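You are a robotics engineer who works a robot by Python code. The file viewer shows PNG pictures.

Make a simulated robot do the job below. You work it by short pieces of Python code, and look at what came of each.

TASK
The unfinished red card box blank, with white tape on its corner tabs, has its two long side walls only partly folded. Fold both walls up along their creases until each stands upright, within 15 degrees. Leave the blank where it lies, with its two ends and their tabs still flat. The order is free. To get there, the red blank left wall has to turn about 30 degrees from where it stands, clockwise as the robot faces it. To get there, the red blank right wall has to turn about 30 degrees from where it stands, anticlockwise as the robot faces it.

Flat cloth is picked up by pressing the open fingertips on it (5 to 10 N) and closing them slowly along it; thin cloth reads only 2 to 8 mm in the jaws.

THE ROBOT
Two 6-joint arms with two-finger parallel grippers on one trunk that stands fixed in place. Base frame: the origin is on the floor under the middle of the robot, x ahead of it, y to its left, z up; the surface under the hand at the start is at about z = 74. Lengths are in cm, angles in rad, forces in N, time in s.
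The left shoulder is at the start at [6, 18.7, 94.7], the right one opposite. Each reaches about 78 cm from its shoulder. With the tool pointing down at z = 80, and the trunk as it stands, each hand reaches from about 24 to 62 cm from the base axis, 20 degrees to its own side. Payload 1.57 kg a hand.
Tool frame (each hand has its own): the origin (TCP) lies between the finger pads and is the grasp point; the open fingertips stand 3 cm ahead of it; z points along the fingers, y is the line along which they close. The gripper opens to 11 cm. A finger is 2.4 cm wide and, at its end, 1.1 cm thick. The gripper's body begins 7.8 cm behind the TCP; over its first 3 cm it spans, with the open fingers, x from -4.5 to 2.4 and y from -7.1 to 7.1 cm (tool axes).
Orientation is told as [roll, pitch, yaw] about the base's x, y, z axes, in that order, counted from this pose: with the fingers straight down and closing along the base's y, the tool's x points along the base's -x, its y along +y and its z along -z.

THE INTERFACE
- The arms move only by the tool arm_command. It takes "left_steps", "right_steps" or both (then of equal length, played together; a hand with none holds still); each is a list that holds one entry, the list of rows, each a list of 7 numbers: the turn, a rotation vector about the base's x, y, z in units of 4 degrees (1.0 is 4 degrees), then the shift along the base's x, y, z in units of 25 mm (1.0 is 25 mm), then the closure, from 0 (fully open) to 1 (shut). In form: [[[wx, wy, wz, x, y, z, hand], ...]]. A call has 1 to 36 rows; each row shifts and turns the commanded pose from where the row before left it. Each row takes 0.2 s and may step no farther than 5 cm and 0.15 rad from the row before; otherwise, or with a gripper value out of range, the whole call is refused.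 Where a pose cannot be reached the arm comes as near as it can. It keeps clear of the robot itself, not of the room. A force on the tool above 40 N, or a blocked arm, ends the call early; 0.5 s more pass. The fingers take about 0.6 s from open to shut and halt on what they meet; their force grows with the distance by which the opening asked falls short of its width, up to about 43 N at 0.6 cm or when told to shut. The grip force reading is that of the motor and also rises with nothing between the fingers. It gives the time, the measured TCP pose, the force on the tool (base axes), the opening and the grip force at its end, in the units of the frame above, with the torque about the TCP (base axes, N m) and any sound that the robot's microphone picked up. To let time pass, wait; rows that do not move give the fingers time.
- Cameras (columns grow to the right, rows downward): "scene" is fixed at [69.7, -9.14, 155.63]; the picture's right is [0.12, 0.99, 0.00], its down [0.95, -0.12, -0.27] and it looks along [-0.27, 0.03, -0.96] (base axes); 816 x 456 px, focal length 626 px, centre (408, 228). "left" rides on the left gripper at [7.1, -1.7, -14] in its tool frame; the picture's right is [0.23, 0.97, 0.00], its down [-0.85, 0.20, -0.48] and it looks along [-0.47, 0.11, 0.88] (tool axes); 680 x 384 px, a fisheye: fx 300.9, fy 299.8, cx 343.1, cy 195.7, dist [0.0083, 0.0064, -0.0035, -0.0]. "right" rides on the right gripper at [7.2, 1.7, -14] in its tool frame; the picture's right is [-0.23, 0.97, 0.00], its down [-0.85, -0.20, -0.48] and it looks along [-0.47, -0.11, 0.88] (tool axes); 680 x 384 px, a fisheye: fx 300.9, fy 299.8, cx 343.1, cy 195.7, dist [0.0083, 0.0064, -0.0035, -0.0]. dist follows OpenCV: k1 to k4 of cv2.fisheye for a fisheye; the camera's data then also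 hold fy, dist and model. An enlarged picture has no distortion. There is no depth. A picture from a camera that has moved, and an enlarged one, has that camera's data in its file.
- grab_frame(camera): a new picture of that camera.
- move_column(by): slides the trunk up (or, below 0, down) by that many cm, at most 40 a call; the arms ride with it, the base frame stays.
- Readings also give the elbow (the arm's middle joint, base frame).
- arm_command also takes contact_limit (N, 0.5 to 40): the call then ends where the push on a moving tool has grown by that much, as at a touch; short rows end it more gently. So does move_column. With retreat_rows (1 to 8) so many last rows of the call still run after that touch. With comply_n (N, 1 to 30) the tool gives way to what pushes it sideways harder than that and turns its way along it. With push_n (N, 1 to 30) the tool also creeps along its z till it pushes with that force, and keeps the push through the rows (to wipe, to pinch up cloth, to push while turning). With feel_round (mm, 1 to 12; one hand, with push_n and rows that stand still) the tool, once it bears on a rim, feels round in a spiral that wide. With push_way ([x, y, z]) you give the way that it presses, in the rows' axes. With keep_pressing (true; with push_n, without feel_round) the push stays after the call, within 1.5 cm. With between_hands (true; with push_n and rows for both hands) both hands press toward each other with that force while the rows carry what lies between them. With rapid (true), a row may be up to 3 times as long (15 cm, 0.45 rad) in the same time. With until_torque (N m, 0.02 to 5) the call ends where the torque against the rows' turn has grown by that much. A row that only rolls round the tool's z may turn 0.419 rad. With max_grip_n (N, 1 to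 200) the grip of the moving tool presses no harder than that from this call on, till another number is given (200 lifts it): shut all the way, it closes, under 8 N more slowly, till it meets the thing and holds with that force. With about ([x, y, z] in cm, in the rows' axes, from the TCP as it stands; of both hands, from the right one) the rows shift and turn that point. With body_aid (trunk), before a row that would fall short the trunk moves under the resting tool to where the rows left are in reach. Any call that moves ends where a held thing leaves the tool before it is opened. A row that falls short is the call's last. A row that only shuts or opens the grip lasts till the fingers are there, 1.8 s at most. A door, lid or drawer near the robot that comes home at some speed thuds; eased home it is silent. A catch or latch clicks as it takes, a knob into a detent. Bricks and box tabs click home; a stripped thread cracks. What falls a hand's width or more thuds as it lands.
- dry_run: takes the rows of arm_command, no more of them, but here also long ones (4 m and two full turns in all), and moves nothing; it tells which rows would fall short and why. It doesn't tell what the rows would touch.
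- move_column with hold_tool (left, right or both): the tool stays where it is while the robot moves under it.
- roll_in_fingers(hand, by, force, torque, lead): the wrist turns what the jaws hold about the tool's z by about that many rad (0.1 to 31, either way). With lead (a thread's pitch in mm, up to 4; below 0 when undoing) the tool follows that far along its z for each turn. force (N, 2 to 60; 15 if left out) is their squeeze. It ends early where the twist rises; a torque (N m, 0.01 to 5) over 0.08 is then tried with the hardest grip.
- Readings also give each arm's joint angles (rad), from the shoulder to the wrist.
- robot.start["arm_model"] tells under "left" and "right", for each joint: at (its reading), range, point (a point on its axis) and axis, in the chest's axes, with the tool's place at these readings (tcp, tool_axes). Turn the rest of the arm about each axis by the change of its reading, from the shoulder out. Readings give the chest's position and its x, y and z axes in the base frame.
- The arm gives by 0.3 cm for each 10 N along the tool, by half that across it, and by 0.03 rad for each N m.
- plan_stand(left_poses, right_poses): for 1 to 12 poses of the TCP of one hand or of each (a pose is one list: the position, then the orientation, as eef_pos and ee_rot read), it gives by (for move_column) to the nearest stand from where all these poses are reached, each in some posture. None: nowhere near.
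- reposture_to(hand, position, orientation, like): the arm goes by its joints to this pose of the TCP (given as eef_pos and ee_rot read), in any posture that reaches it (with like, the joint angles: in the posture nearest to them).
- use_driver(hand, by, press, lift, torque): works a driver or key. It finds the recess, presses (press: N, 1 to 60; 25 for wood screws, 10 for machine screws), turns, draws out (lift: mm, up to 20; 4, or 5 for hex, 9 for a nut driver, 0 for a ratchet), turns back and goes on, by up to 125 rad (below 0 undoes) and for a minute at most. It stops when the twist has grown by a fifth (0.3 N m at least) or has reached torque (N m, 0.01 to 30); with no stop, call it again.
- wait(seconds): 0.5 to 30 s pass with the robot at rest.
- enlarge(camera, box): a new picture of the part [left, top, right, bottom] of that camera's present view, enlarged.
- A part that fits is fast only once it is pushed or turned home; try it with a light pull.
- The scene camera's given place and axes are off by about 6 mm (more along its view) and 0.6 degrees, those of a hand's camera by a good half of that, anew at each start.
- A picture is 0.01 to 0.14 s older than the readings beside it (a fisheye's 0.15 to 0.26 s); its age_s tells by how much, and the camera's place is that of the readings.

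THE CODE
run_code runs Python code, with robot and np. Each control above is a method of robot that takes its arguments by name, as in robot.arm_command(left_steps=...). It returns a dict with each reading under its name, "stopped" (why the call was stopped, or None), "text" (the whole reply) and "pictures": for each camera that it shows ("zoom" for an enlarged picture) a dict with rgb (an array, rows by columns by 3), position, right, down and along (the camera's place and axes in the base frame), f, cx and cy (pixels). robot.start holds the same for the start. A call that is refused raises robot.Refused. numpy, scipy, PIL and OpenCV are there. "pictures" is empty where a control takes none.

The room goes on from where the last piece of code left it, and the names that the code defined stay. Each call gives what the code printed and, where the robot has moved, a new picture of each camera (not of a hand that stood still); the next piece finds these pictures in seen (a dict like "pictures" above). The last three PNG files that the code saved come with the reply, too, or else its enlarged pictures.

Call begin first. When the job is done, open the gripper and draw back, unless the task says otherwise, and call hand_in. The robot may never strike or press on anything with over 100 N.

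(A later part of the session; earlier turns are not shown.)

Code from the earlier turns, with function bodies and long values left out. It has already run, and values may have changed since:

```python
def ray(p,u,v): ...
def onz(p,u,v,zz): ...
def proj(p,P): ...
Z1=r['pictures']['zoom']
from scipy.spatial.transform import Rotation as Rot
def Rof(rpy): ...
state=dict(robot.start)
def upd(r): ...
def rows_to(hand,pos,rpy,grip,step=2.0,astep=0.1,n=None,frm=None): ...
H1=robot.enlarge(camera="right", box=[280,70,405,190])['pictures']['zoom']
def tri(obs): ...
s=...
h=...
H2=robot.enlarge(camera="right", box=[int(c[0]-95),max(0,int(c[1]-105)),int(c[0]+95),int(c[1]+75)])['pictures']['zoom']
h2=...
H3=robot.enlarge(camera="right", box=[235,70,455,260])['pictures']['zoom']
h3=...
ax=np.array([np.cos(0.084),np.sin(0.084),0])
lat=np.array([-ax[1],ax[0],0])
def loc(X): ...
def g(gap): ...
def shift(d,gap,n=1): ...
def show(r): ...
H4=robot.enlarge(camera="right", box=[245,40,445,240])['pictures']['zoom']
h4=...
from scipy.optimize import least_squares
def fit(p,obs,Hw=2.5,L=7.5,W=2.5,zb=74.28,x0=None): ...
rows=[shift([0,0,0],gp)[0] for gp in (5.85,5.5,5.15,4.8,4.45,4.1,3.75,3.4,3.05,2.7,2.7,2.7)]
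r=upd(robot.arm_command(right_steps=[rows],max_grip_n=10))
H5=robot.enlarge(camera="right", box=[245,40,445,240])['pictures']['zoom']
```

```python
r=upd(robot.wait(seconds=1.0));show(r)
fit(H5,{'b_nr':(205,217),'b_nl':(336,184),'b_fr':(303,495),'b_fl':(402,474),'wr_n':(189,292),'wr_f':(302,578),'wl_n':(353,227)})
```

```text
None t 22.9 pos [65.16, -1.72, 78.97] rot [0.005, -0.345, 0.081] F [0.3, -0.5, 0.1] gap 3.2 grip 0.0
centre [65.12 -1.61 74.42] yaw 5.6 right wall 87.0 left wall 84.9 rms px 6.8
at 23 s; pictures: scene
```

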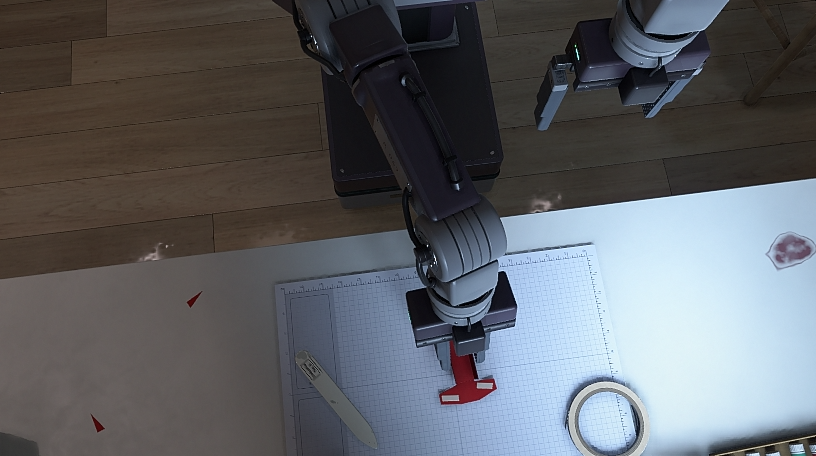

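```python
rows=[shift([0,0,0],gp)[0] for gp in (2.5,2.5,2.5)]
r=upd(robot.arm_command(right_steps=[rows],max_grip_n=200));show(r)
print(r['text'])
H6=robot.enlarge(camera="right", box=[245,40,445,240])['pictures']['zoom']
```

```text
None t 24.5 pos [65.11, -1.72, 78.95] rot [0.003, -0.347, 0.081] F [0.5, 0.7, -0.1] gap 2.5 grip 0.2
t: 24.5
left_eef_pos: [42.59, 15.74, 95.17]
left_ee_rot: [0.001, 0.002, 0.001]
left_contact_force: [0.6, 0.0, -0.5]
left_mean force: [-0.1, 0.32, -0.14]
left_ft_torque: [-0.02, -0.02, -0.01]
left_finger_gap: 10.97
left_grip_force: 0.0
left_joint angles: [-0.086, 0.284, 0.0, 1.48, 0.0, 1.377, 0.086]
left_elbow: [17.35, 17.72, 121.44]
right_eef_pos: [65.11, -1.72, 78.95]
right_ee_rot: [0.003, -0.347, 0.081]
right_contact_force: [0.5, 0.7, -0.1]
right_mean force: [0.11, 0.13, 0.09]
right_ft_torque: [-0.02, -0.01, -0.01]
right_finger_gap: 2.5
right_grip_force: 0.2
right_joint angles: [-0.309, 1.215, 0.0, 0.476, -0.084, 1.11, 0.251]
right_elbow: [32.99, -10.25, 101.27]
right joints allow a turn about the tool's z of: [2.618, -3.142]
trunk travel left (down, up): [-47.5, 51.5]
chest position: [0.21, 0.01, 94.69]
chest axes: [[1.0, 0.0, -0.0018], [0.0, 1.0, -0.0004], [0.0018, 0.0004, 1.0]]
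at 24 s; pictures: scene, right, 046_zoom.png
```

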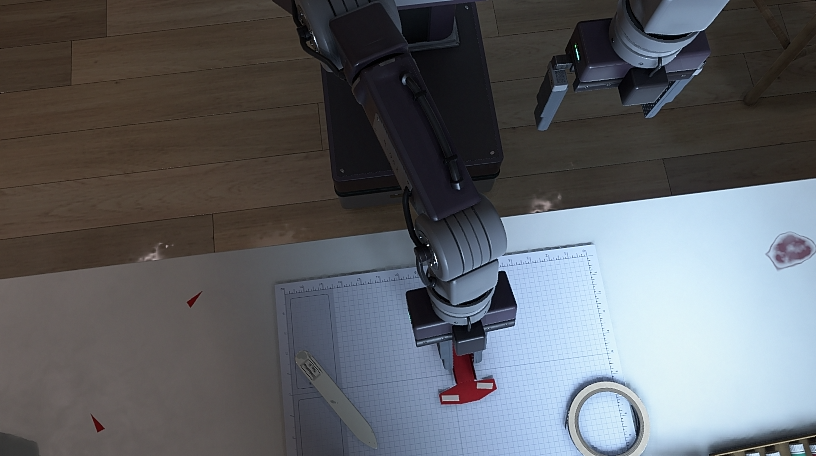

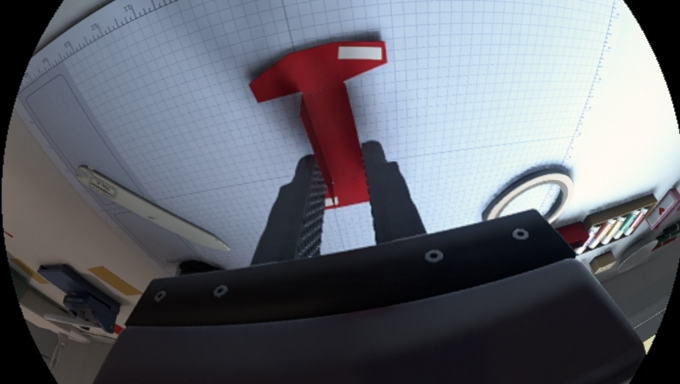

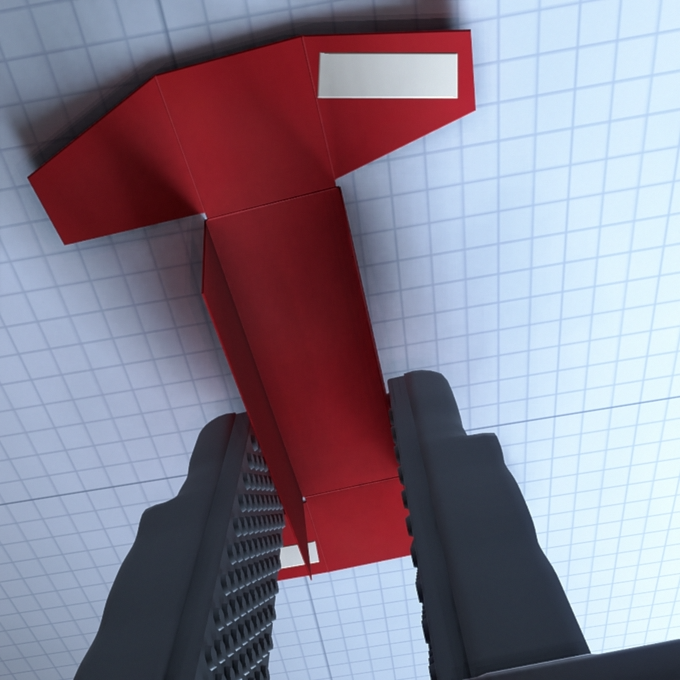

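```python
rows=[shift([0,0,0],gp)[0] for gp in (2.1,2.1,1.7,1.7,1.7,1.7)]
r=upd(robot.arm_command(right_steps=[rows]));show(r)
H7=robot.enlarge(camera="right", box=[245,40,445,240])['pictures']['zoom']
rows=[shift([0,0,0],gp)[0] for gp in (2.2,2.7,3.2,3.8,4.5,5.3,6.2,7,7,7)]
r=upd(robot.arm_command(right_steps=[rows]));show(r)
H8=robot.enlarge(camera="right", box=[245,40,445,240])['pictures']['zoom']
S8=robot.enlarge(camera="scene", box=[400,300,520,410])['pictures']['zoom']
```

```text
None t 26.3 pos [65.23, -1.64, 78.92] rot [-0.001, -0.352, 0.083] F [-0.5, -0.1, 0.7] gap 1.68 grip 0.1
None t 29.5 pos [65.26, -1.63, 78.93] rot [-0.003, -0.345, 0.085] F [-0.4, 0.6, 0.3] gap 6.99 grip 0.1
at 30 s; pictures: scene, right, 049_zoom.png, 051_zoom.png, 052_zoom.png
```

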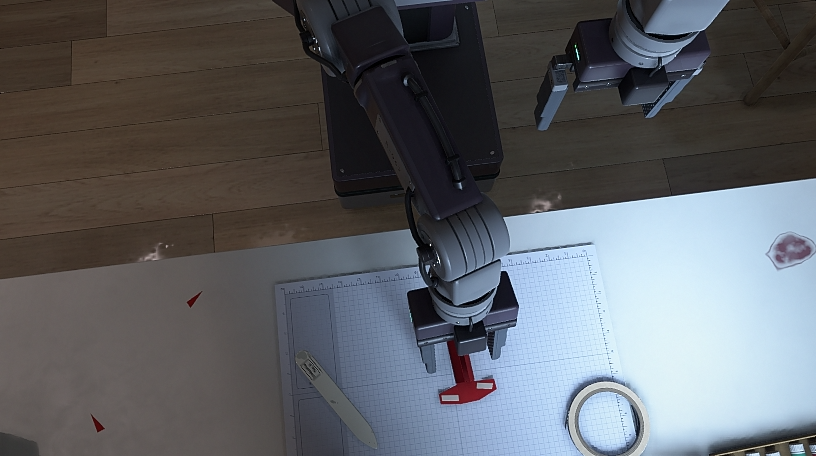

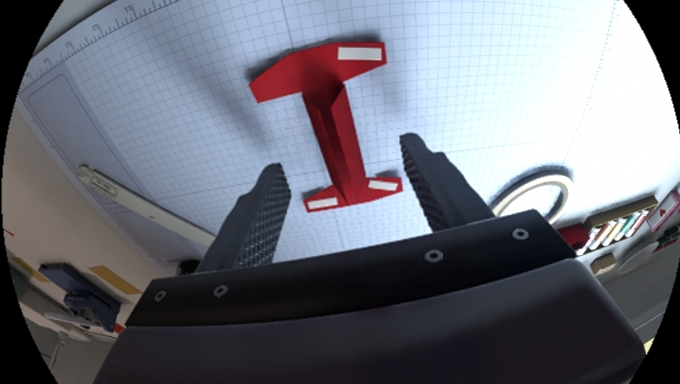

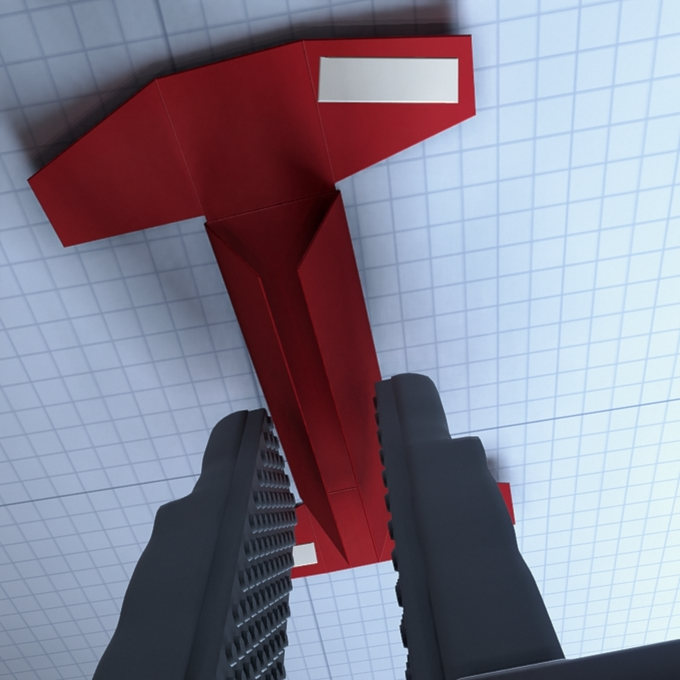

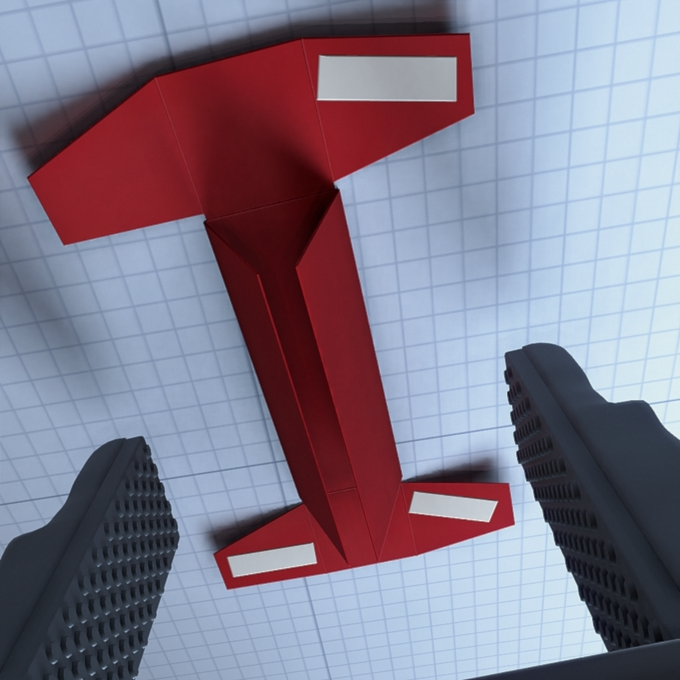

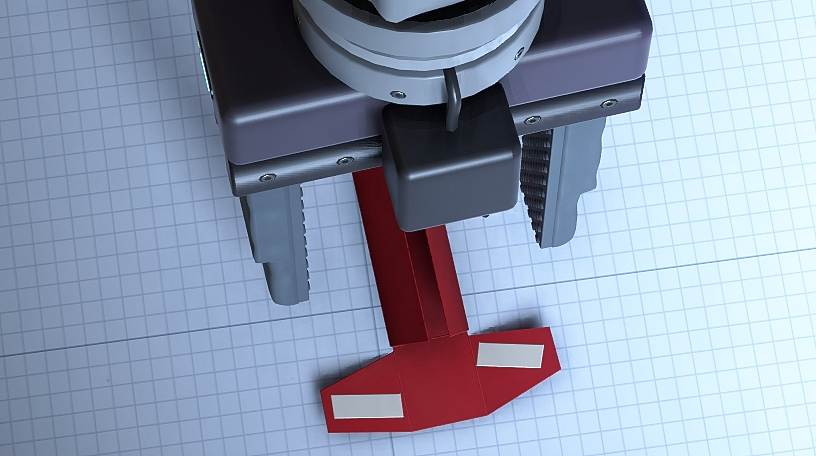

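```python
h8={'b_nr':(205,221),'b_nl':(338,188),'b_fr':(300,497),'b_fl':(402,477),'wr_n':(258,275),'wr_f':(348,567),'wl_n':(297,265),'wl_f':(379,562)}
x8=fit(H8,h8,x0=[65.4,-1.6,0.084,1.9,1.9,74.3])
r=upd(robot.wait(seconds=20));show(r)
H9=robot.enlarge(camera="right", box=[245,40,445,240])['pictures']['zoom']
H9b=robot.enlarge(camera="right", box=[290,70,370,150])['pictures']['zoom']
H9c=robot.enlarge(camera="right", box=[380,120,470,210])['pictures']['zoom']
```

```text
centre [65.33 -1.66 74.48] yaw 4.4 right wall 112.8 left wall 110.1 rms px 2.2
None t 49.5 pos [65.25, -1.64, 78.92] rot [-0.003, -0.345, 0.085] F [0.1, 0.5, -0.7] gap 6.99 grip 0.0
at 50 s; pictures: scene, 055_zoom.png, 056_zoom.png, 057_zoom.png
```

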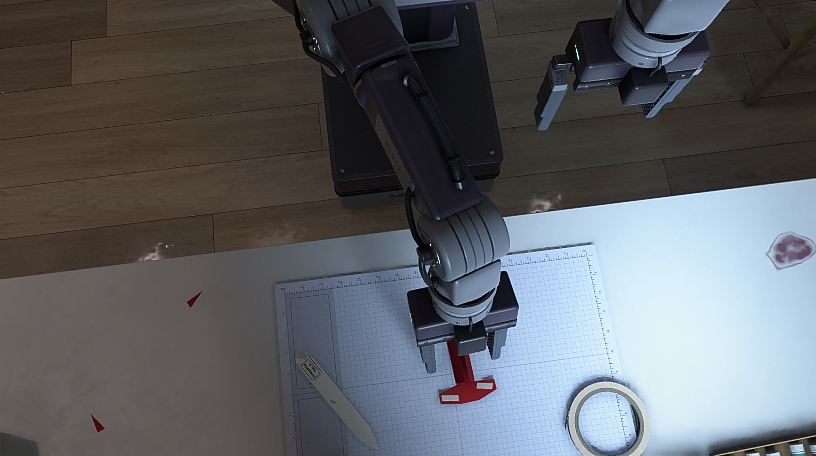

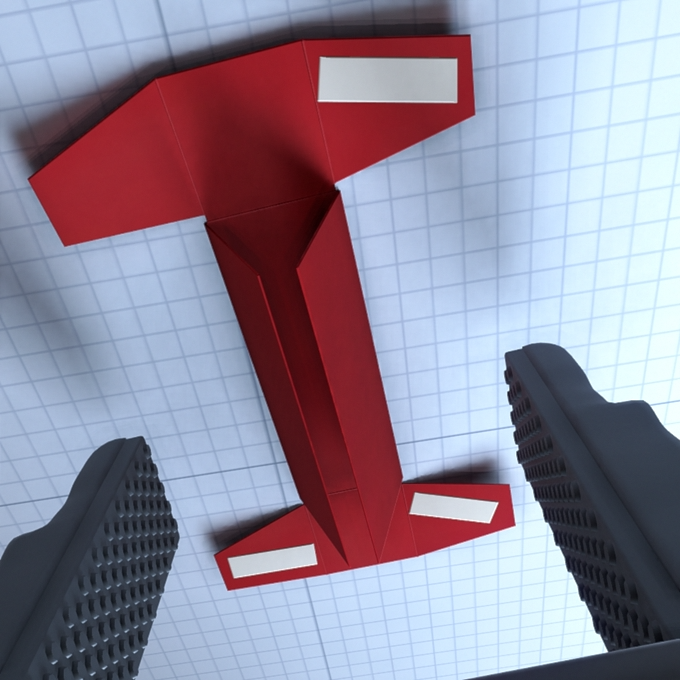

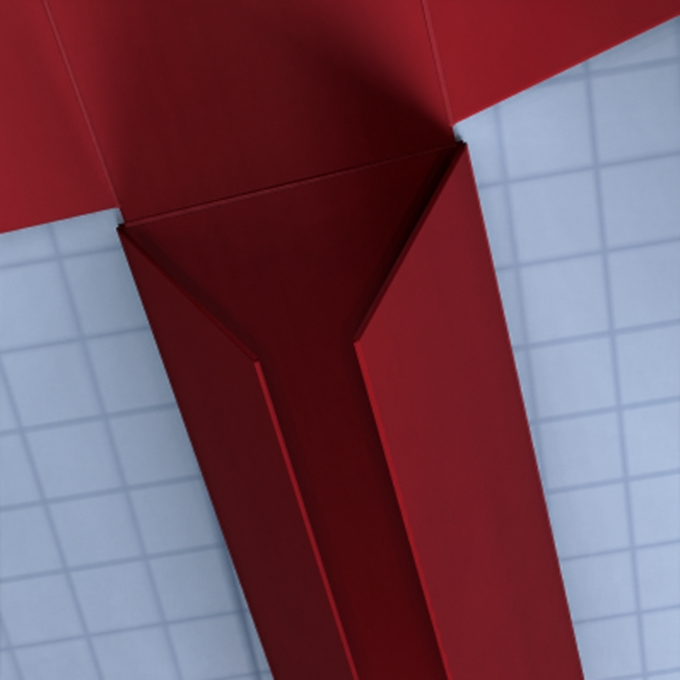

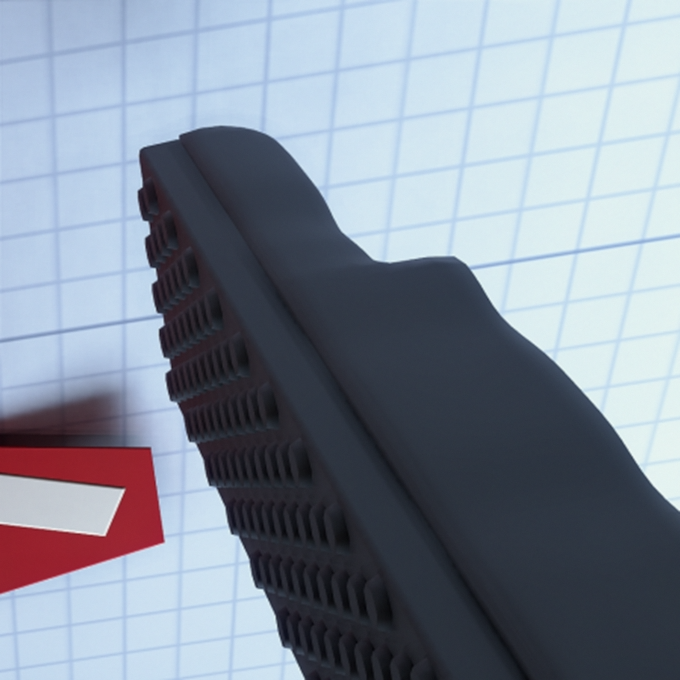

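```python
yb=np.radians(4.55); A=np.array([np.cos(yb),np.sin(yb),0]); Lt=np.array([-A[1],A[0],0]); U=np.array([0,0,1.])
C=np.array([65.38,-1.68,74.25]); E=C-3.72*A
def ori(tilt,own,roll=0):
    M=Rot.from_euler('z',yb)*Rot.from_euler('x',np.radians(roll))*Rot.from_euler('y',-np.radians(tilt))*Rot.from_euler('z',np.radians(own))
    return list(M.as_euler('xyz'))
def tcp_for(rpy,pt_tool,slz):
    return E+slz[0]*A+slz[1]*Lt+slz[2]*U-Rof(rpy)@np.array(pt_tool)
def wallpts(side,ang):
    ss=-1 if side=='r' else 1; a=np.radians(ang)
    return np.array([E+s_*A+ss*1.25*Lt+t*(ss*np.cos(a)*Lt+np.sin(a)*U) for s_ in np.arange(0,2,0.1) for t in np.arange(0.5,2.51,0.05)])
def clear(rpy,p,gap,W,f=-1):
    q=(W-p)@Rof(rpy); y=f*q[:,1]-gap/2
    d=np.stack([np.abs(q[:,0])-1.2,np.maximum(-y,y-1.1),q[:,2]-3],1)
    return (np.linalg.norm(np.maximum(d,0),axis=1)+np.minimum(d.max(1),0)).min()
WR,WL=wallpts('r',112.8),wallpts('l',110.1)
for own in (-20,-30,-40):
    rp=ori(20,own)
    for s_ in (0.3,0.45,0.6):
        print(own,s_,[ (la,round(clear(rp,tcp_for(rp,[-1.2,-3.5,3],[s_,la,1.35]),7,WR),2),round(clear(rp,tcp_for(rp,[-1.2,-3.5,3],[s_,la,1.35]),7,WL),2)) for la in (0.0,0.1,0.2,0.3)])
rp=ori(20,-30); p=tcp_for(rp,[-1.2,-3.5,3],[0.45,0.15,1.35])
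for f in (-1,1):
    for x_ in (-1.2,1.2):
        for t in (0,1.1):
            q=p+Rof(rp)@np.array([x_,f*(3.5+t),3])-E; print(f,x_,t,np.round([q@A,q@Lt,q[2]],2))
print(rp,p)
```

```text
-20 0.3 [(0.0, np.float64(-0.04), np.float64(0.39)), (0.1, np.float64(-0.01), np.float64(0.29)), (0.2, np.float64(0.02), np.float64(0.2)), (0.3, np.float64(0.05), np.float64(0.11))]
-20 0.45 [(0.0, np.float64(-0.16), np.float64(0.34)), (0.1, np.float64(-0.13), np.float64(0.25)), (0.2, np.float64(-0.1), np.float64(0.15)), (0.3, np.float64(-0.05), np.float64(0.06))]
-20 0.6 [(0.0, np.float64(-0.28), np.float64(0.29)), (0.1, np.float64(-0.24), np.float64(0.2)), (0.2, np.float64(-0.19), np.float64(0.1)), (0.3, np.float64(-0.14), np.float64(0.01))]
-30 0.3 [(0.0, np.float64(0.09), np.float64(0.37)), (0.1, np.float64(0.14), np.float64(0.28)), (0.2, np.float64(0.19), np.float64(0.19)), (0.3, np.float64(0.24), np.float64(0.11))]
-30 0.45 [(0.0, np.float64(-0.03), np.float64(0.3)), (0.1, np.float64(0.01), np.float64(0.21)), (0.2, np.float64(0.06), np.float64(0.12)), (0.3, np.float64(0.12), np.float64(0.04))]
-30 0.6 [(0.0, np.float64(-0.15), np.float64(0.23)), (0.1, np.float64(-0.1), np.float64(0.14)), (0.2, np.float64(-0.05), np.float64(0.05)), (0.3, np.float64(0.01), np.float64(-0.03))]
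-40 0.3 [(0.0, np.float64(0.21), np.float64(0.34)), (0.1, np.float64(0.28), np.float64(0.26)), (0.2, np.float64(0.34), np.float64(0.18)), (0.3, np.float64(0.41), np.float64(0.11))]
-40 0.45 [(0.0, np.float64(0.11), np.float64(0.25)), (0.1, np.float64(0.17), np.float64(0.17)), (0.2, np.float64(0.24), np.float64(0.09)), (0.3, np.float64(0.3), np.float64(0.02))]
-40 0.6 [(0.0, np.float64(-0.0), np.float64(0.16)), (0.1, np.float64(0.06), np.float64(0.08)), (0.2, np.float64(0.13), np.float64(0.0)), (0.3, np.float64(0.19), np.float64(-0.07))]
-1 -1.2 0 [0.45 0.15 1.35]
-1 -1.2 1.1 [-0.07 -0.8   1.16]
-1 1.2 0 [-1.5   1.35  0.64]
-1 1.2 1.1 [-2.02  0.4   0.45]
1 -1.2 0 [3.74 6.21 2.55]
1 -1.2 1.1 [4.26 7.16 2.74]
1 1.2 0 [1.79 7.41 1.84]
1 1.2 1.1 [2.3  8.36 2.02]
[np.float64(0.1800150884283402), np.float64(-0.30070969815542714), np.float64(-0.47153043724577054)] [61.46332847  1.80135466 78.66217535]
at 50 s; pictures: none, as the robot has not moved
```

```python
rp=ori(20,-30); V=[-1.2,-3.5,3]
p0=np.array(state['right_eef_pos']); r0=state['right_ee_rot']
pa=p0+[0,0,3.5]; pb=tcp_for(rp,V,[-0.6,0.2,4.5]); pc=tcp_for(rp,V,[-0.6,0.2,1.7])
rows=rows_to('right',pa,r0,g(7),step=1.0)+rows_to('right',pb,rp,g(7),step=1.0,astep=0.07,frm=(pa,r0))+rows_to('right',pc,rp,g(7),step=0.5,frm=(pb,rp))
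print(len(rows),robot.dry_run(right_steps=[rows])['text'])
r=upd(robot.arm_command(right_steps=[rows],contact_limit=4));show(r);print(pc,rp)
def vloc(V):
    q=np.array(state['right_eef_pos'])+Rof(state['right_ee_rot'])@np.array(V)-E; return np.round([q@A,q@Lt,q[2]],2)
print(vloc(V))
def zoomat(cam,X,half):
    pc_=robot.grab_frame(camera=cam)['pictures'][cam]; c=proj(pc_,X)
    Hh,Ww=pc_['rgb'].shape[:2]
    return robot.enlarge(camera=cam,box=[int(max(0,c[0]-half)),int(max(0,c[1]-half)),int(min(Ww,c[0]+half)),int(min(Hh,c[1]+half))])['pictures']['zoom']
H10=zoomat('right',E+U*1.2+A*1,70)
S10=robot.enlarge(camera="scene", box=[400,300,520,410])['pictures']['zoom']
```

```text
18 right hand would fall short: row 4 (row 4: the arm is stretched; short by 0.7 cm and 0.0 rad; another posture of the arm reaches the last pose; with body_aid the robot looks for a place from which the rows are in reach)
None t 51.2 pos [65.1, -1.75, 81.77] rot [-0.002, -0.348, 0.084] F [0.7, -0.4, 0.2] gap 6.99 grip 0.0
[60.41267111  1.76790159 79.01217535] [np.float64(0.1800150884283402), np.float64(-0.30070969815542714), np.float64(-0.47153043724577054)]
[ 5.6  -3.54  5.12]
at 51 s; pictures: scene, right, 062_zoom.png, 063_zoom.png
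```

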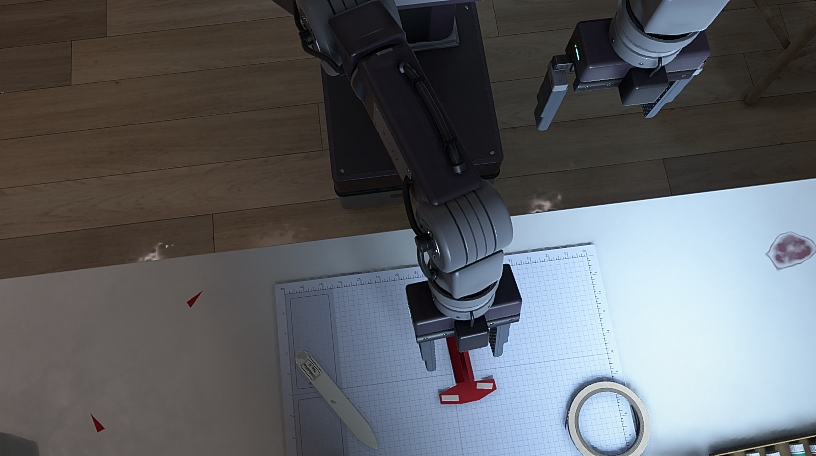

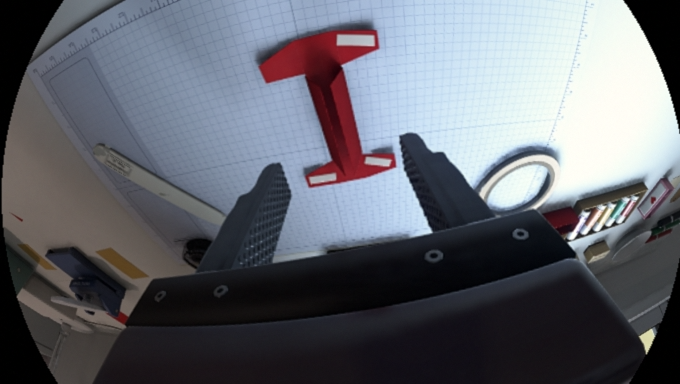

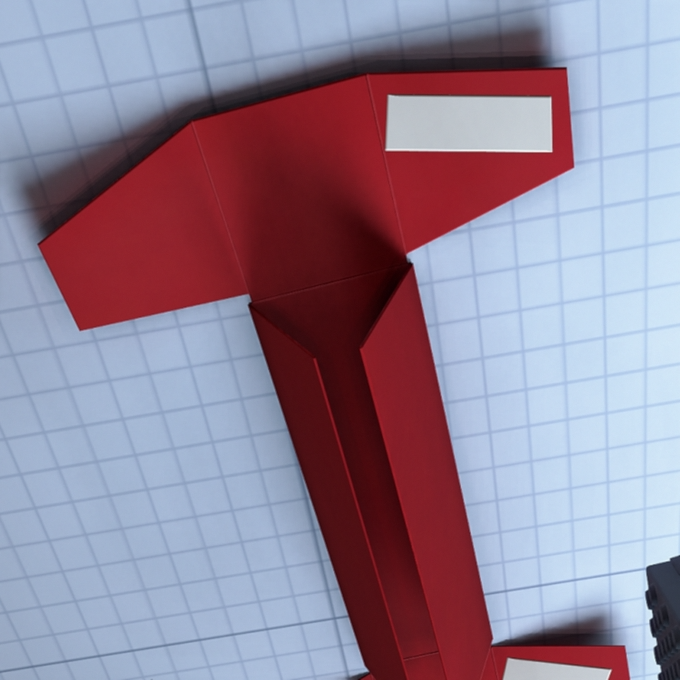

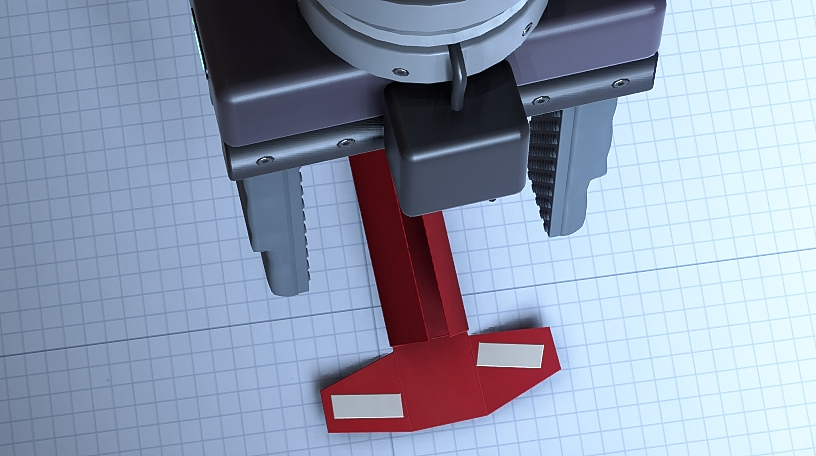

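```python
print(r['text'][-500:])
def go(pos,rp,gap,step=1.0,astep=0.07,hold=0,**kw):
    rows=rows_to('right',pos,rp,g(gap),step=step,astep=astep)+shift([0,0,0],gap)*hold
    d=robot.dry_run(right_steps=[rows])['text']
    if 'every row' not in d: print('DRY',d); return None
    r=upd(robot.arm_command(right_steps=[rows],**kw));show(r);return r
r=go(tcp_for(rp,V,[-0.6,0.2,5.0]),rp,7)
print(vloc(V))
if r:
    r=go(pc,rp,7,step=0.5,contact_limit=4)
    print(vloc(V))
H10=zoomat('right',E+U*1.2+A*1,70)
S10=robot.enlarge(camera="scene", box=[400,290,520,410])['pictures']['zoom']
```

```text
.0]
right_finger_gap: 6.99
right_grip_force: 0.0
right_joint angles: [-0.312, 1.246, 0.0, 0.298, -0.084, 1.257, 0.241]
right_elbow: [33.18, -10.06, 100.58]
right hand out of reach, approached as far as the arm can: row 4 (row 4: the arm is stretched; short by 0.7 cm and 0.0 rad)
right joints allow a turn about the tool's z of: [2.793, -3.142]
trunk travel left (down, up): [-47.5, 51.5]
chest position: [0.25, 0.1, 94.7]
chest axes: [[1.0, 0.0, -0.0018], [0.0, 1.0, -0.0004], [0.0018, 0.0004, 1.0]]
None t 53.2 pos [60.31, 1.9, 82.24] rot [0.185, -0.309, -0.471] F [-0.2, -0.4, 0.2] gap 6.99 grip 0.0
[-0.66  0.34  4.93]
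None t 54.9 pos [60.42, 1.67, 79.19] rot [0.182, -0.299, -0.47] F [-0.2, 0.3, 0.2] gap 6.99 grip 0.1
[-0.59  0.11  1.87]
at 55 s; pictures: scene, right, 070_zoom.png, 071_zoom.png
```

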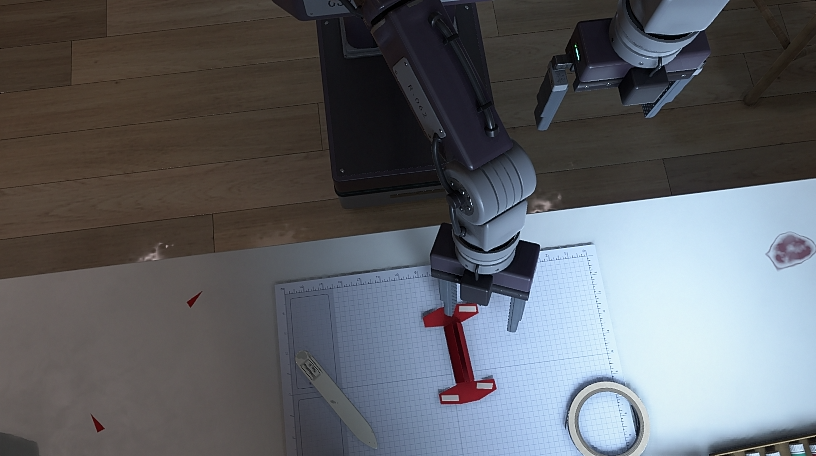

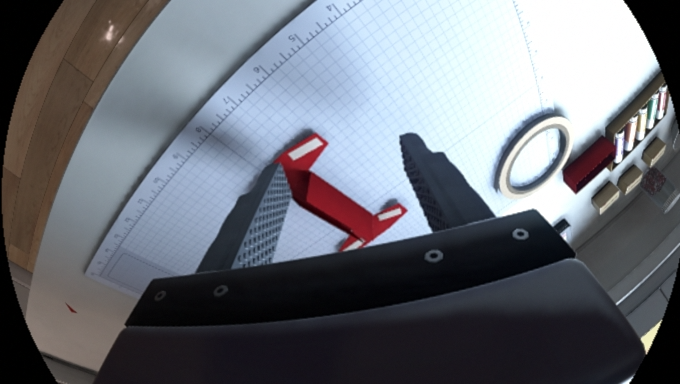

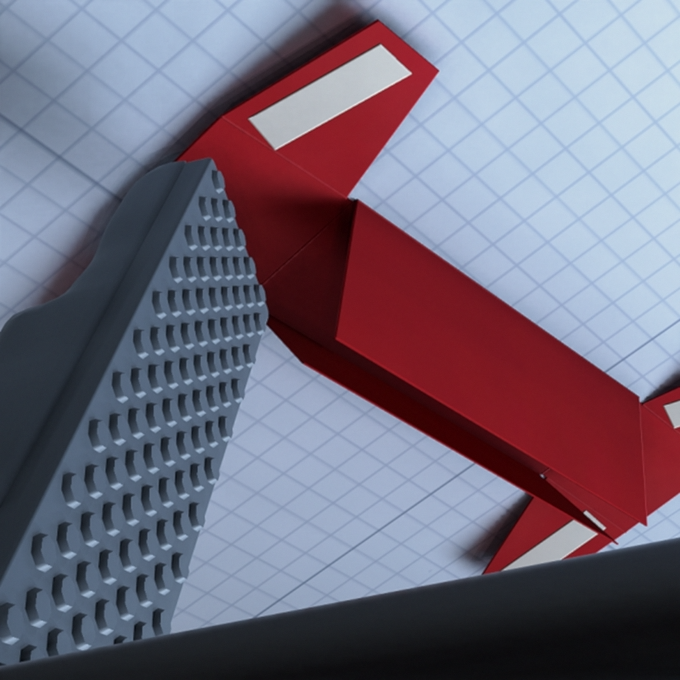

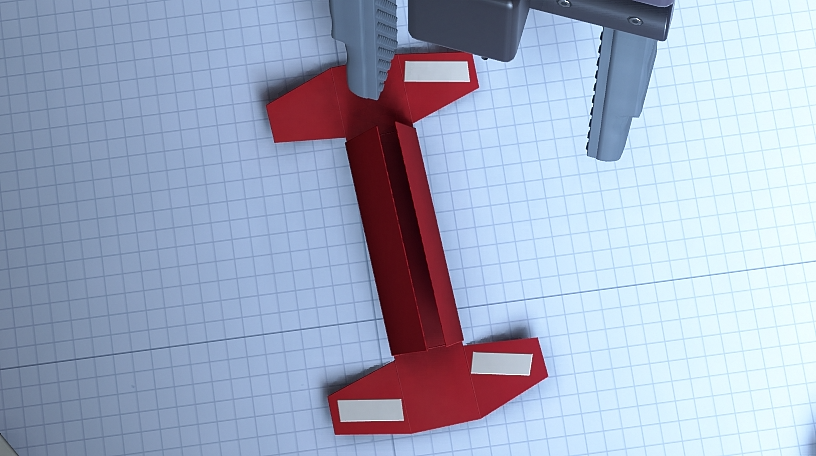

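```python
def model(ar,al,Hw=2.5,L=7.44,W=2.5):
    m={}
    for e,se in (('n',-1),('f',1)):
        for sd,ss,an in (('r',-1,np.radians(ar)),('l',1,np.radians(al))):
            b=C+se*L/2*A+ss*W/2*Lt+0.03*U
            m['b_'+e+sd]=b; m['w'+sd+'_'+e]=b+Hw*(ss*np.cos(an)*Lt+np.sin(an)*U)
    return m
def recal(p,obs,ar,al,w=3):
    m=model(ar,al)
    def mk(x):
        q=dict(p); q['position']=p['position']+x[:3]; Rm=Rot.from_rotvec(x[3:]).as_matrix()
        for k in('right','down','along'): q[k]=Rm@p[k]
        return q
    o=least_squares(lambda x:np.concatenate([proj(mk(x),m[k])-v for k,v in obs.items()]+[x[:3]*w,x[3:]*100*w]),np.zeros(6))
    print('recal',o.x.round(3),np.abs(o.fun[:-6]).max().round(1)); return mk(o.x)
def bl(X): q=X-E; return np.round([q@A,q@Lt,q[2]],2)
S10z=robot.enlarge(camera="scene", box=[425,295,480,345])['pictures']['zoom']
Sc=recal(S10,{'b_nr':(346,143),'b_nl':(415,128),'b_fr':(394,355),'b_fl':(463,340),'wr_n':(377,126),'wl_n':(395,121),'wr_f':(427,350),'wl_f':(445,345)},112.5,110.5,w=1)
Hc=recal(H10,{'b_nl':(357,200),'b_fl':(640,398),'wr_n':(301,361),'wl_n':(337,339),'wr_f':(619,542),'wl_f':(647,526)},112.5,110.5)
X,e=tri([(Sc,(378,99)),(Hc,(268,322))]);print('vertex',bl(X),e)
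print('nominal visual vertex',vloc([-1.2,-3.74,3]))
```

```text
recal [ 1.160e+00 -1.000e-03  2.003e+00  0.000e+00 -4.000e-03 -2.000e-03] 2.1
recal [ 0.178 -0.104  0.124  0.001  0.004 -0.002] 3.7
vertex [-0.92 -0.03  2.28] [0.01, 0.01]
nominal visual vertex [-0.71 -0.1   1.83]
at 55 s; pictures: 073_zoom.png
```

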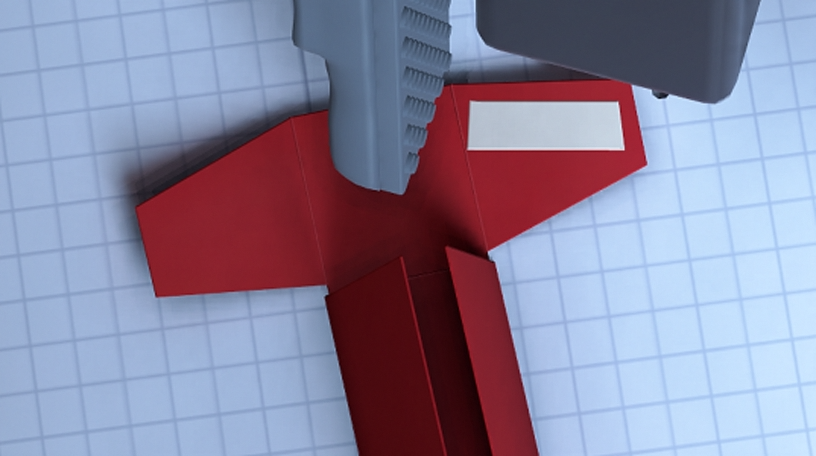

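```python
def mv(s_,l_,z_,gap,step=0.1,hold=2,**kw):
    d=s_*A+l_*Lt+z_*U; n=int(max(1,np.ceil(np.linalg.norm(d)/step)))
    r=upd(robot.arm_command(right_steps=[shift(d,gap,n)+shift([0,0,0],gap)*hold],**kw));show(r);print('vertex',vloc(V));return r
def look(box=[425,295,480,345]):
    global Hn,Sn
    Hn=zoomat('right',E+U*1.2+A*1,70)
    Sn=robot.enlarge(camera="scene", box=box)['pictures']['zoom']
mv(0,0.08,-0.45,7,contact_limit=3)
mv(0.8,0,0,7,contact_limit=3)
look()
```

```text
None t 56.5 pos [60.35, 1.71, 78.66] rot [0.182, -0.299, -0.47] F [-0.5, 0.3, -0.6] gap 6.99 grip 0.0
vertex [-0.66  0.16  1.34]
None t 58.7 pos [61.3, 1.87, 78.57] rot [0.182, -0.299, -0.468] F [0.3, -0.2, 0.4] gap 6.99 grip 0.0
vertex [0.31 0.24 1.25]
at 59 s; pictures: scene, right, 077_zoom.png, 078_zoom.png
```

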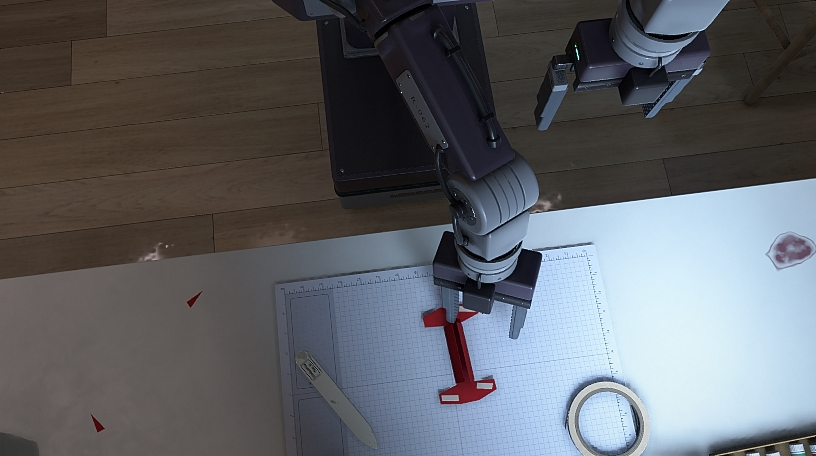

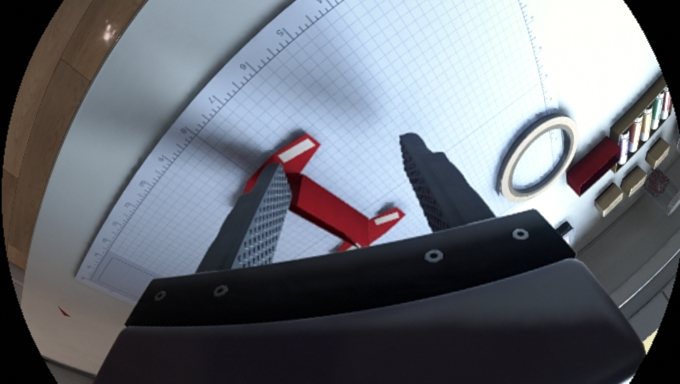

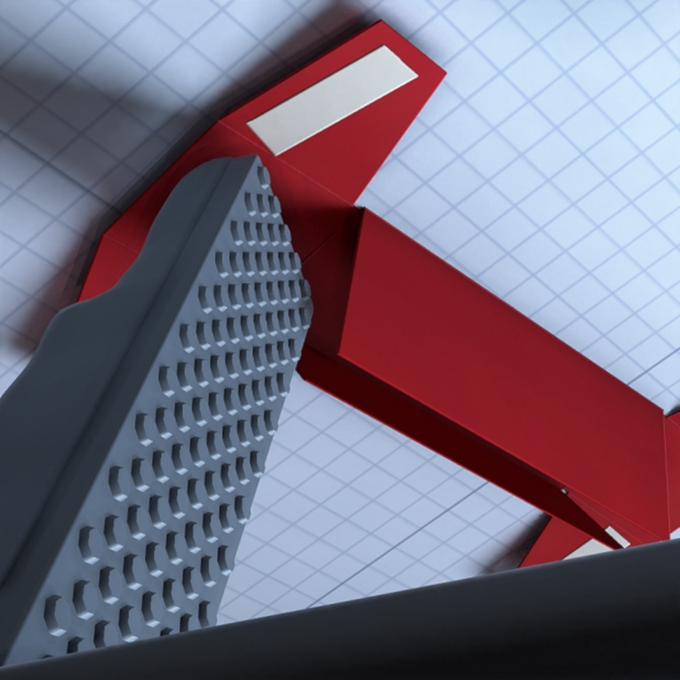

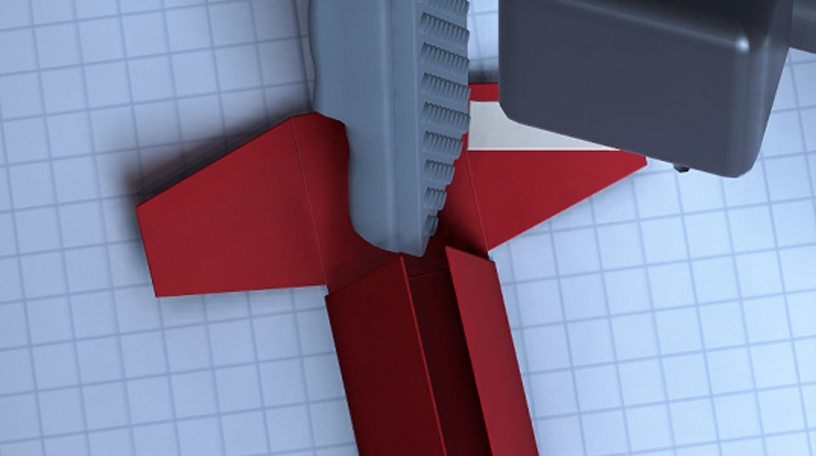

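```python
mv(0.35,0.12,0,7,step=0.05,contact_limit=3)
look()
```

```text
None t 60.9 pos [61.52, 1.88, 78.57] rot [0.182, -0.299, -0.47] F [-0.4, 0.1, -0.4] gap 6.99 grip 0.1
vertex [0.52 0.23 1.25]
at 61 s; pictures: scene, 082_zoom.png, 083_zoom.png
```

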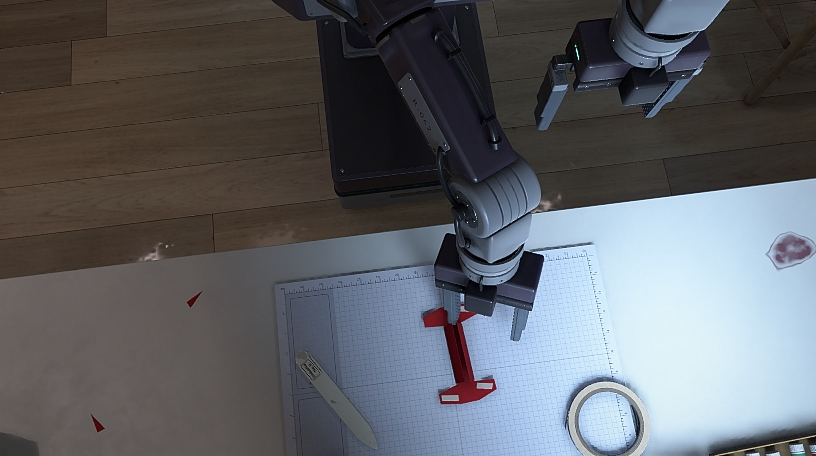

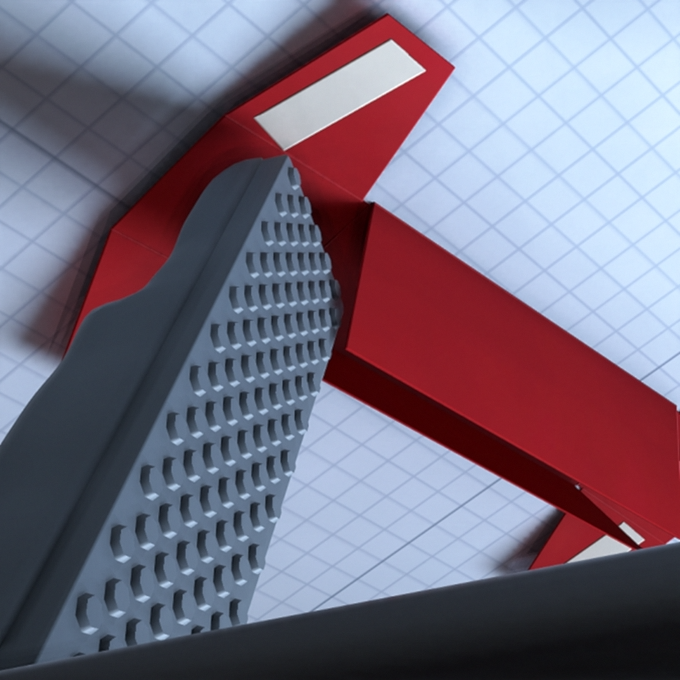

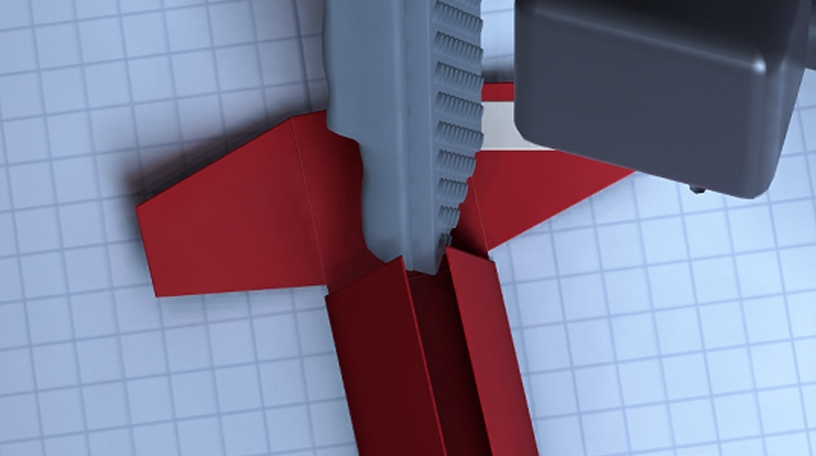

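```python
mv(0.12,0.3,0,7,step=0.04,contact_limit=3)
look()
```

```text
None t 63.3 pos [61.64, 2.31, 78.7] rot [0.182, -0.301, -0.47] F [0.4, -0.1, -0.6] gap 6.99 grip 0.0
vertex [0.68 0.65 1.38]
at 63 s; pictures: scene, right, 087_zoom.png, 088_zoom.png
```

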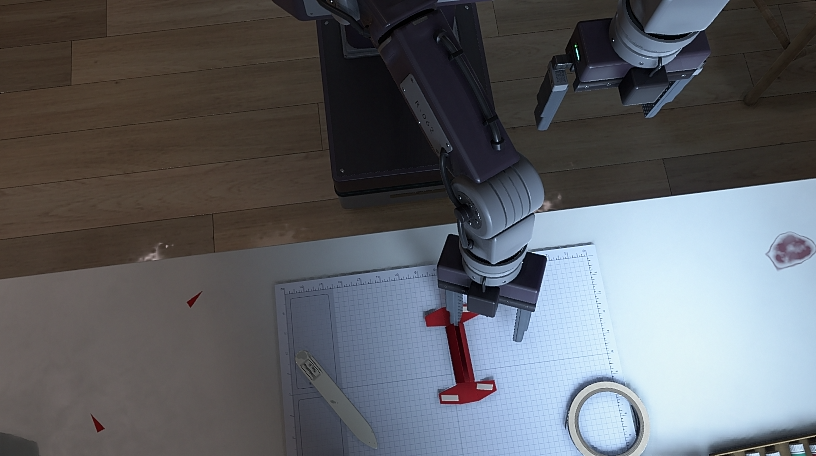

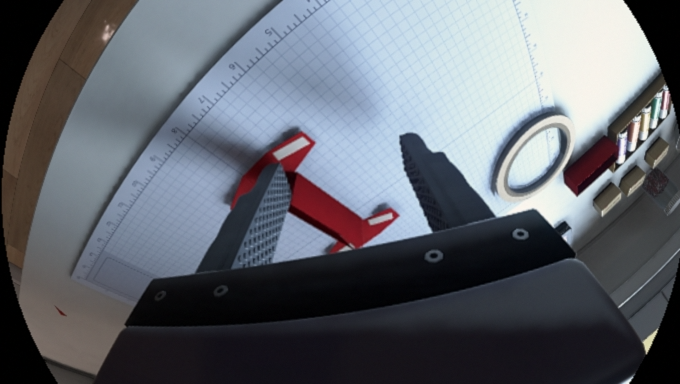

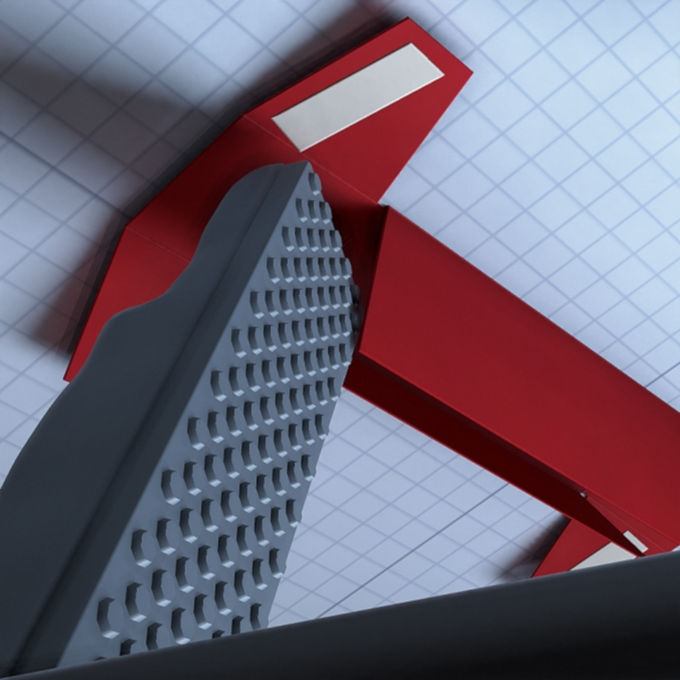

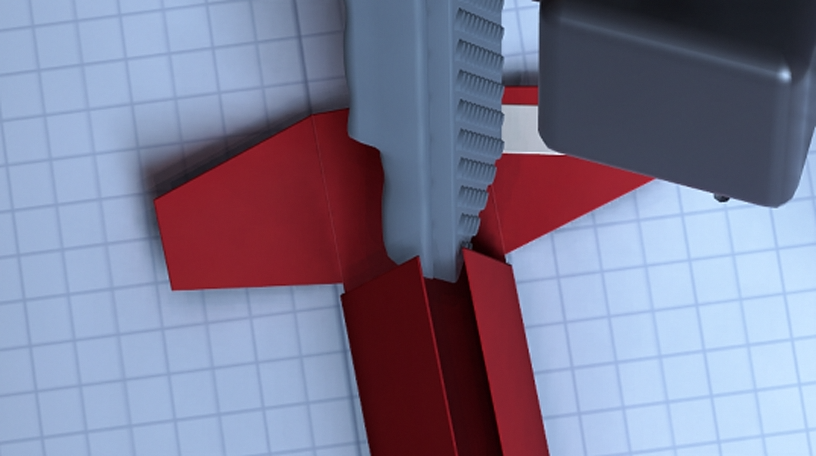

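```python
mv(0,-0.12,0,7,step=0.06,hold=0)
mv(-1.3,0,0.2,7,step=0.2,hold=0)
mv(-1.0,0,4,7,step=0.8,hold=0)
rpR=ori(20,30); VL=[-1.2,5.0,3]
pR=tcp_for(rpR,VL,[-1.0,0,5.0])
r=go(pR,rpR,10,astep=0.1)
def oriL(th,ph,own): return list((Rot.from_euler('z',np.radians(ph))*Rot.from_euler('y',-np.radians(th))*Rot.from_euler('z',np.radians(own))).as_euler('xyz'))
for th in (45,50,55):
    for ph in (-45,-50,-55,-60):
        rl=oriL(th,ph,-5); pl=tcp_for(rl,[1.2,-1.0-1.1,3],[9.3,0.4,0.05])
        rows=rows_to('left',pl+[0,0,5],rl,g(2),step=4,astep=0.14); rows+=rows_to('left',pl,rl,g(2),step=2,frm=(pl+[0,0,5],rl))
        print(th,ph,pl.round(1),robot.dry_run(left_steps=[rows])['text'][:230])
```

```text
None t 64.0 pos [61.54, 2.05, 78.64] rot [0.182, -0.299, -0.468] F [0.9, 0.6, 0.0] gap 6.99 grip 0.0
vertex [0.56 0.4  1.32]
None t 65.7 pos [60.21, 2.06, 78.75] rot [0.182, -0.301, -0.468] F [-1.1, 0.3, -0.5] gap 6.99 grip 0.0
vertex [-0.76  0.51  1.43]
None t 67.3 pos [59.27, 1.96, 82.9] rot [0.182, -0.301, -0.47] F [-0.5, 0.5, 0.3] gap 6.99 grip 0.1
vertex [-1.71  0.49  5.58]
None t 70.0 pos [61.36, -6.89, 82.5] rot [-0.185, -0.299, 0.627] F [-0.1, 0.0, -0.4] gap 9.99 grip 0.1
45 -45 [71.5  1.4 77.4] every row is in reach
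45 -50 [71.7  1.3 77.4] left hand would fall short: row 9 (row 9: the arm is stretched; short by 1.0 cm and 0.035 rad; no clear posture reaches the last pose from here; it does with the tool turned by [-0.07, -0.227, 0.122] rad about the base axes; with 
45 -55 [71.9  1.2 77.4] left hand would fall short: row 10 (row 10: the arm is stretched; short by 2.8 cm and 0.105 rad; no clear posture reaches the last pose from here; it does with the tool turned by [0.175, -0.332, 0.367] rad about the base axes; wit
45 -60 [72.1  1.1 77.4] left hand would fall short: row 9, 10 (row 9: the arm is stretched; short by 0.9 cm and 0.035 rad; no clear posture reaches the last pose from here; it does with the tool turned by [0.14, -0.349, 0.367] rad about the base axes; wi
50 -45 [71.3  1.6 77.3] every row is in reach
50 -50 [71.5  1.5 77.3] every row is in reach
50 -55 [71.7  1.5 77.3] left hand would fall short: row 10 (row 10: the arm is stretched; short by 1.0 cm and 0.035 rad; no clear posture reaches the last pose from here; it does with the tool turned by [0.157, -0.297, 0.401] rad about the base axes; wit
50 -60 [71.9  1.4 77.3] left hand would fall short: row 11 (row 11: the arm is stretched; short by 2.9 cm and 0.105 rad; no clear posture reaches the last pose from here; it does with the tool turned by [0.122, -0.314, 0.401] rad about the base axes; wit
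55 -45 [71.1  1.7 77.1] every row is in reach
55 -50 [71.4  1.7 77.1] every row is in reach
55 -55 [71.6  1.7 77.1] every row is in reach
55 -60 [71.8  1.6 77.1] left hand would fall short: row 11 (row 11: the arm is stretched; short by 1.8 cm and 0.07 rad; no clear posture reaches the last pose from here; it does with the tool turned by [0.105, -0.279, 0.419] rad about the base axes; with
at 70 s; pictures: scene, right
```

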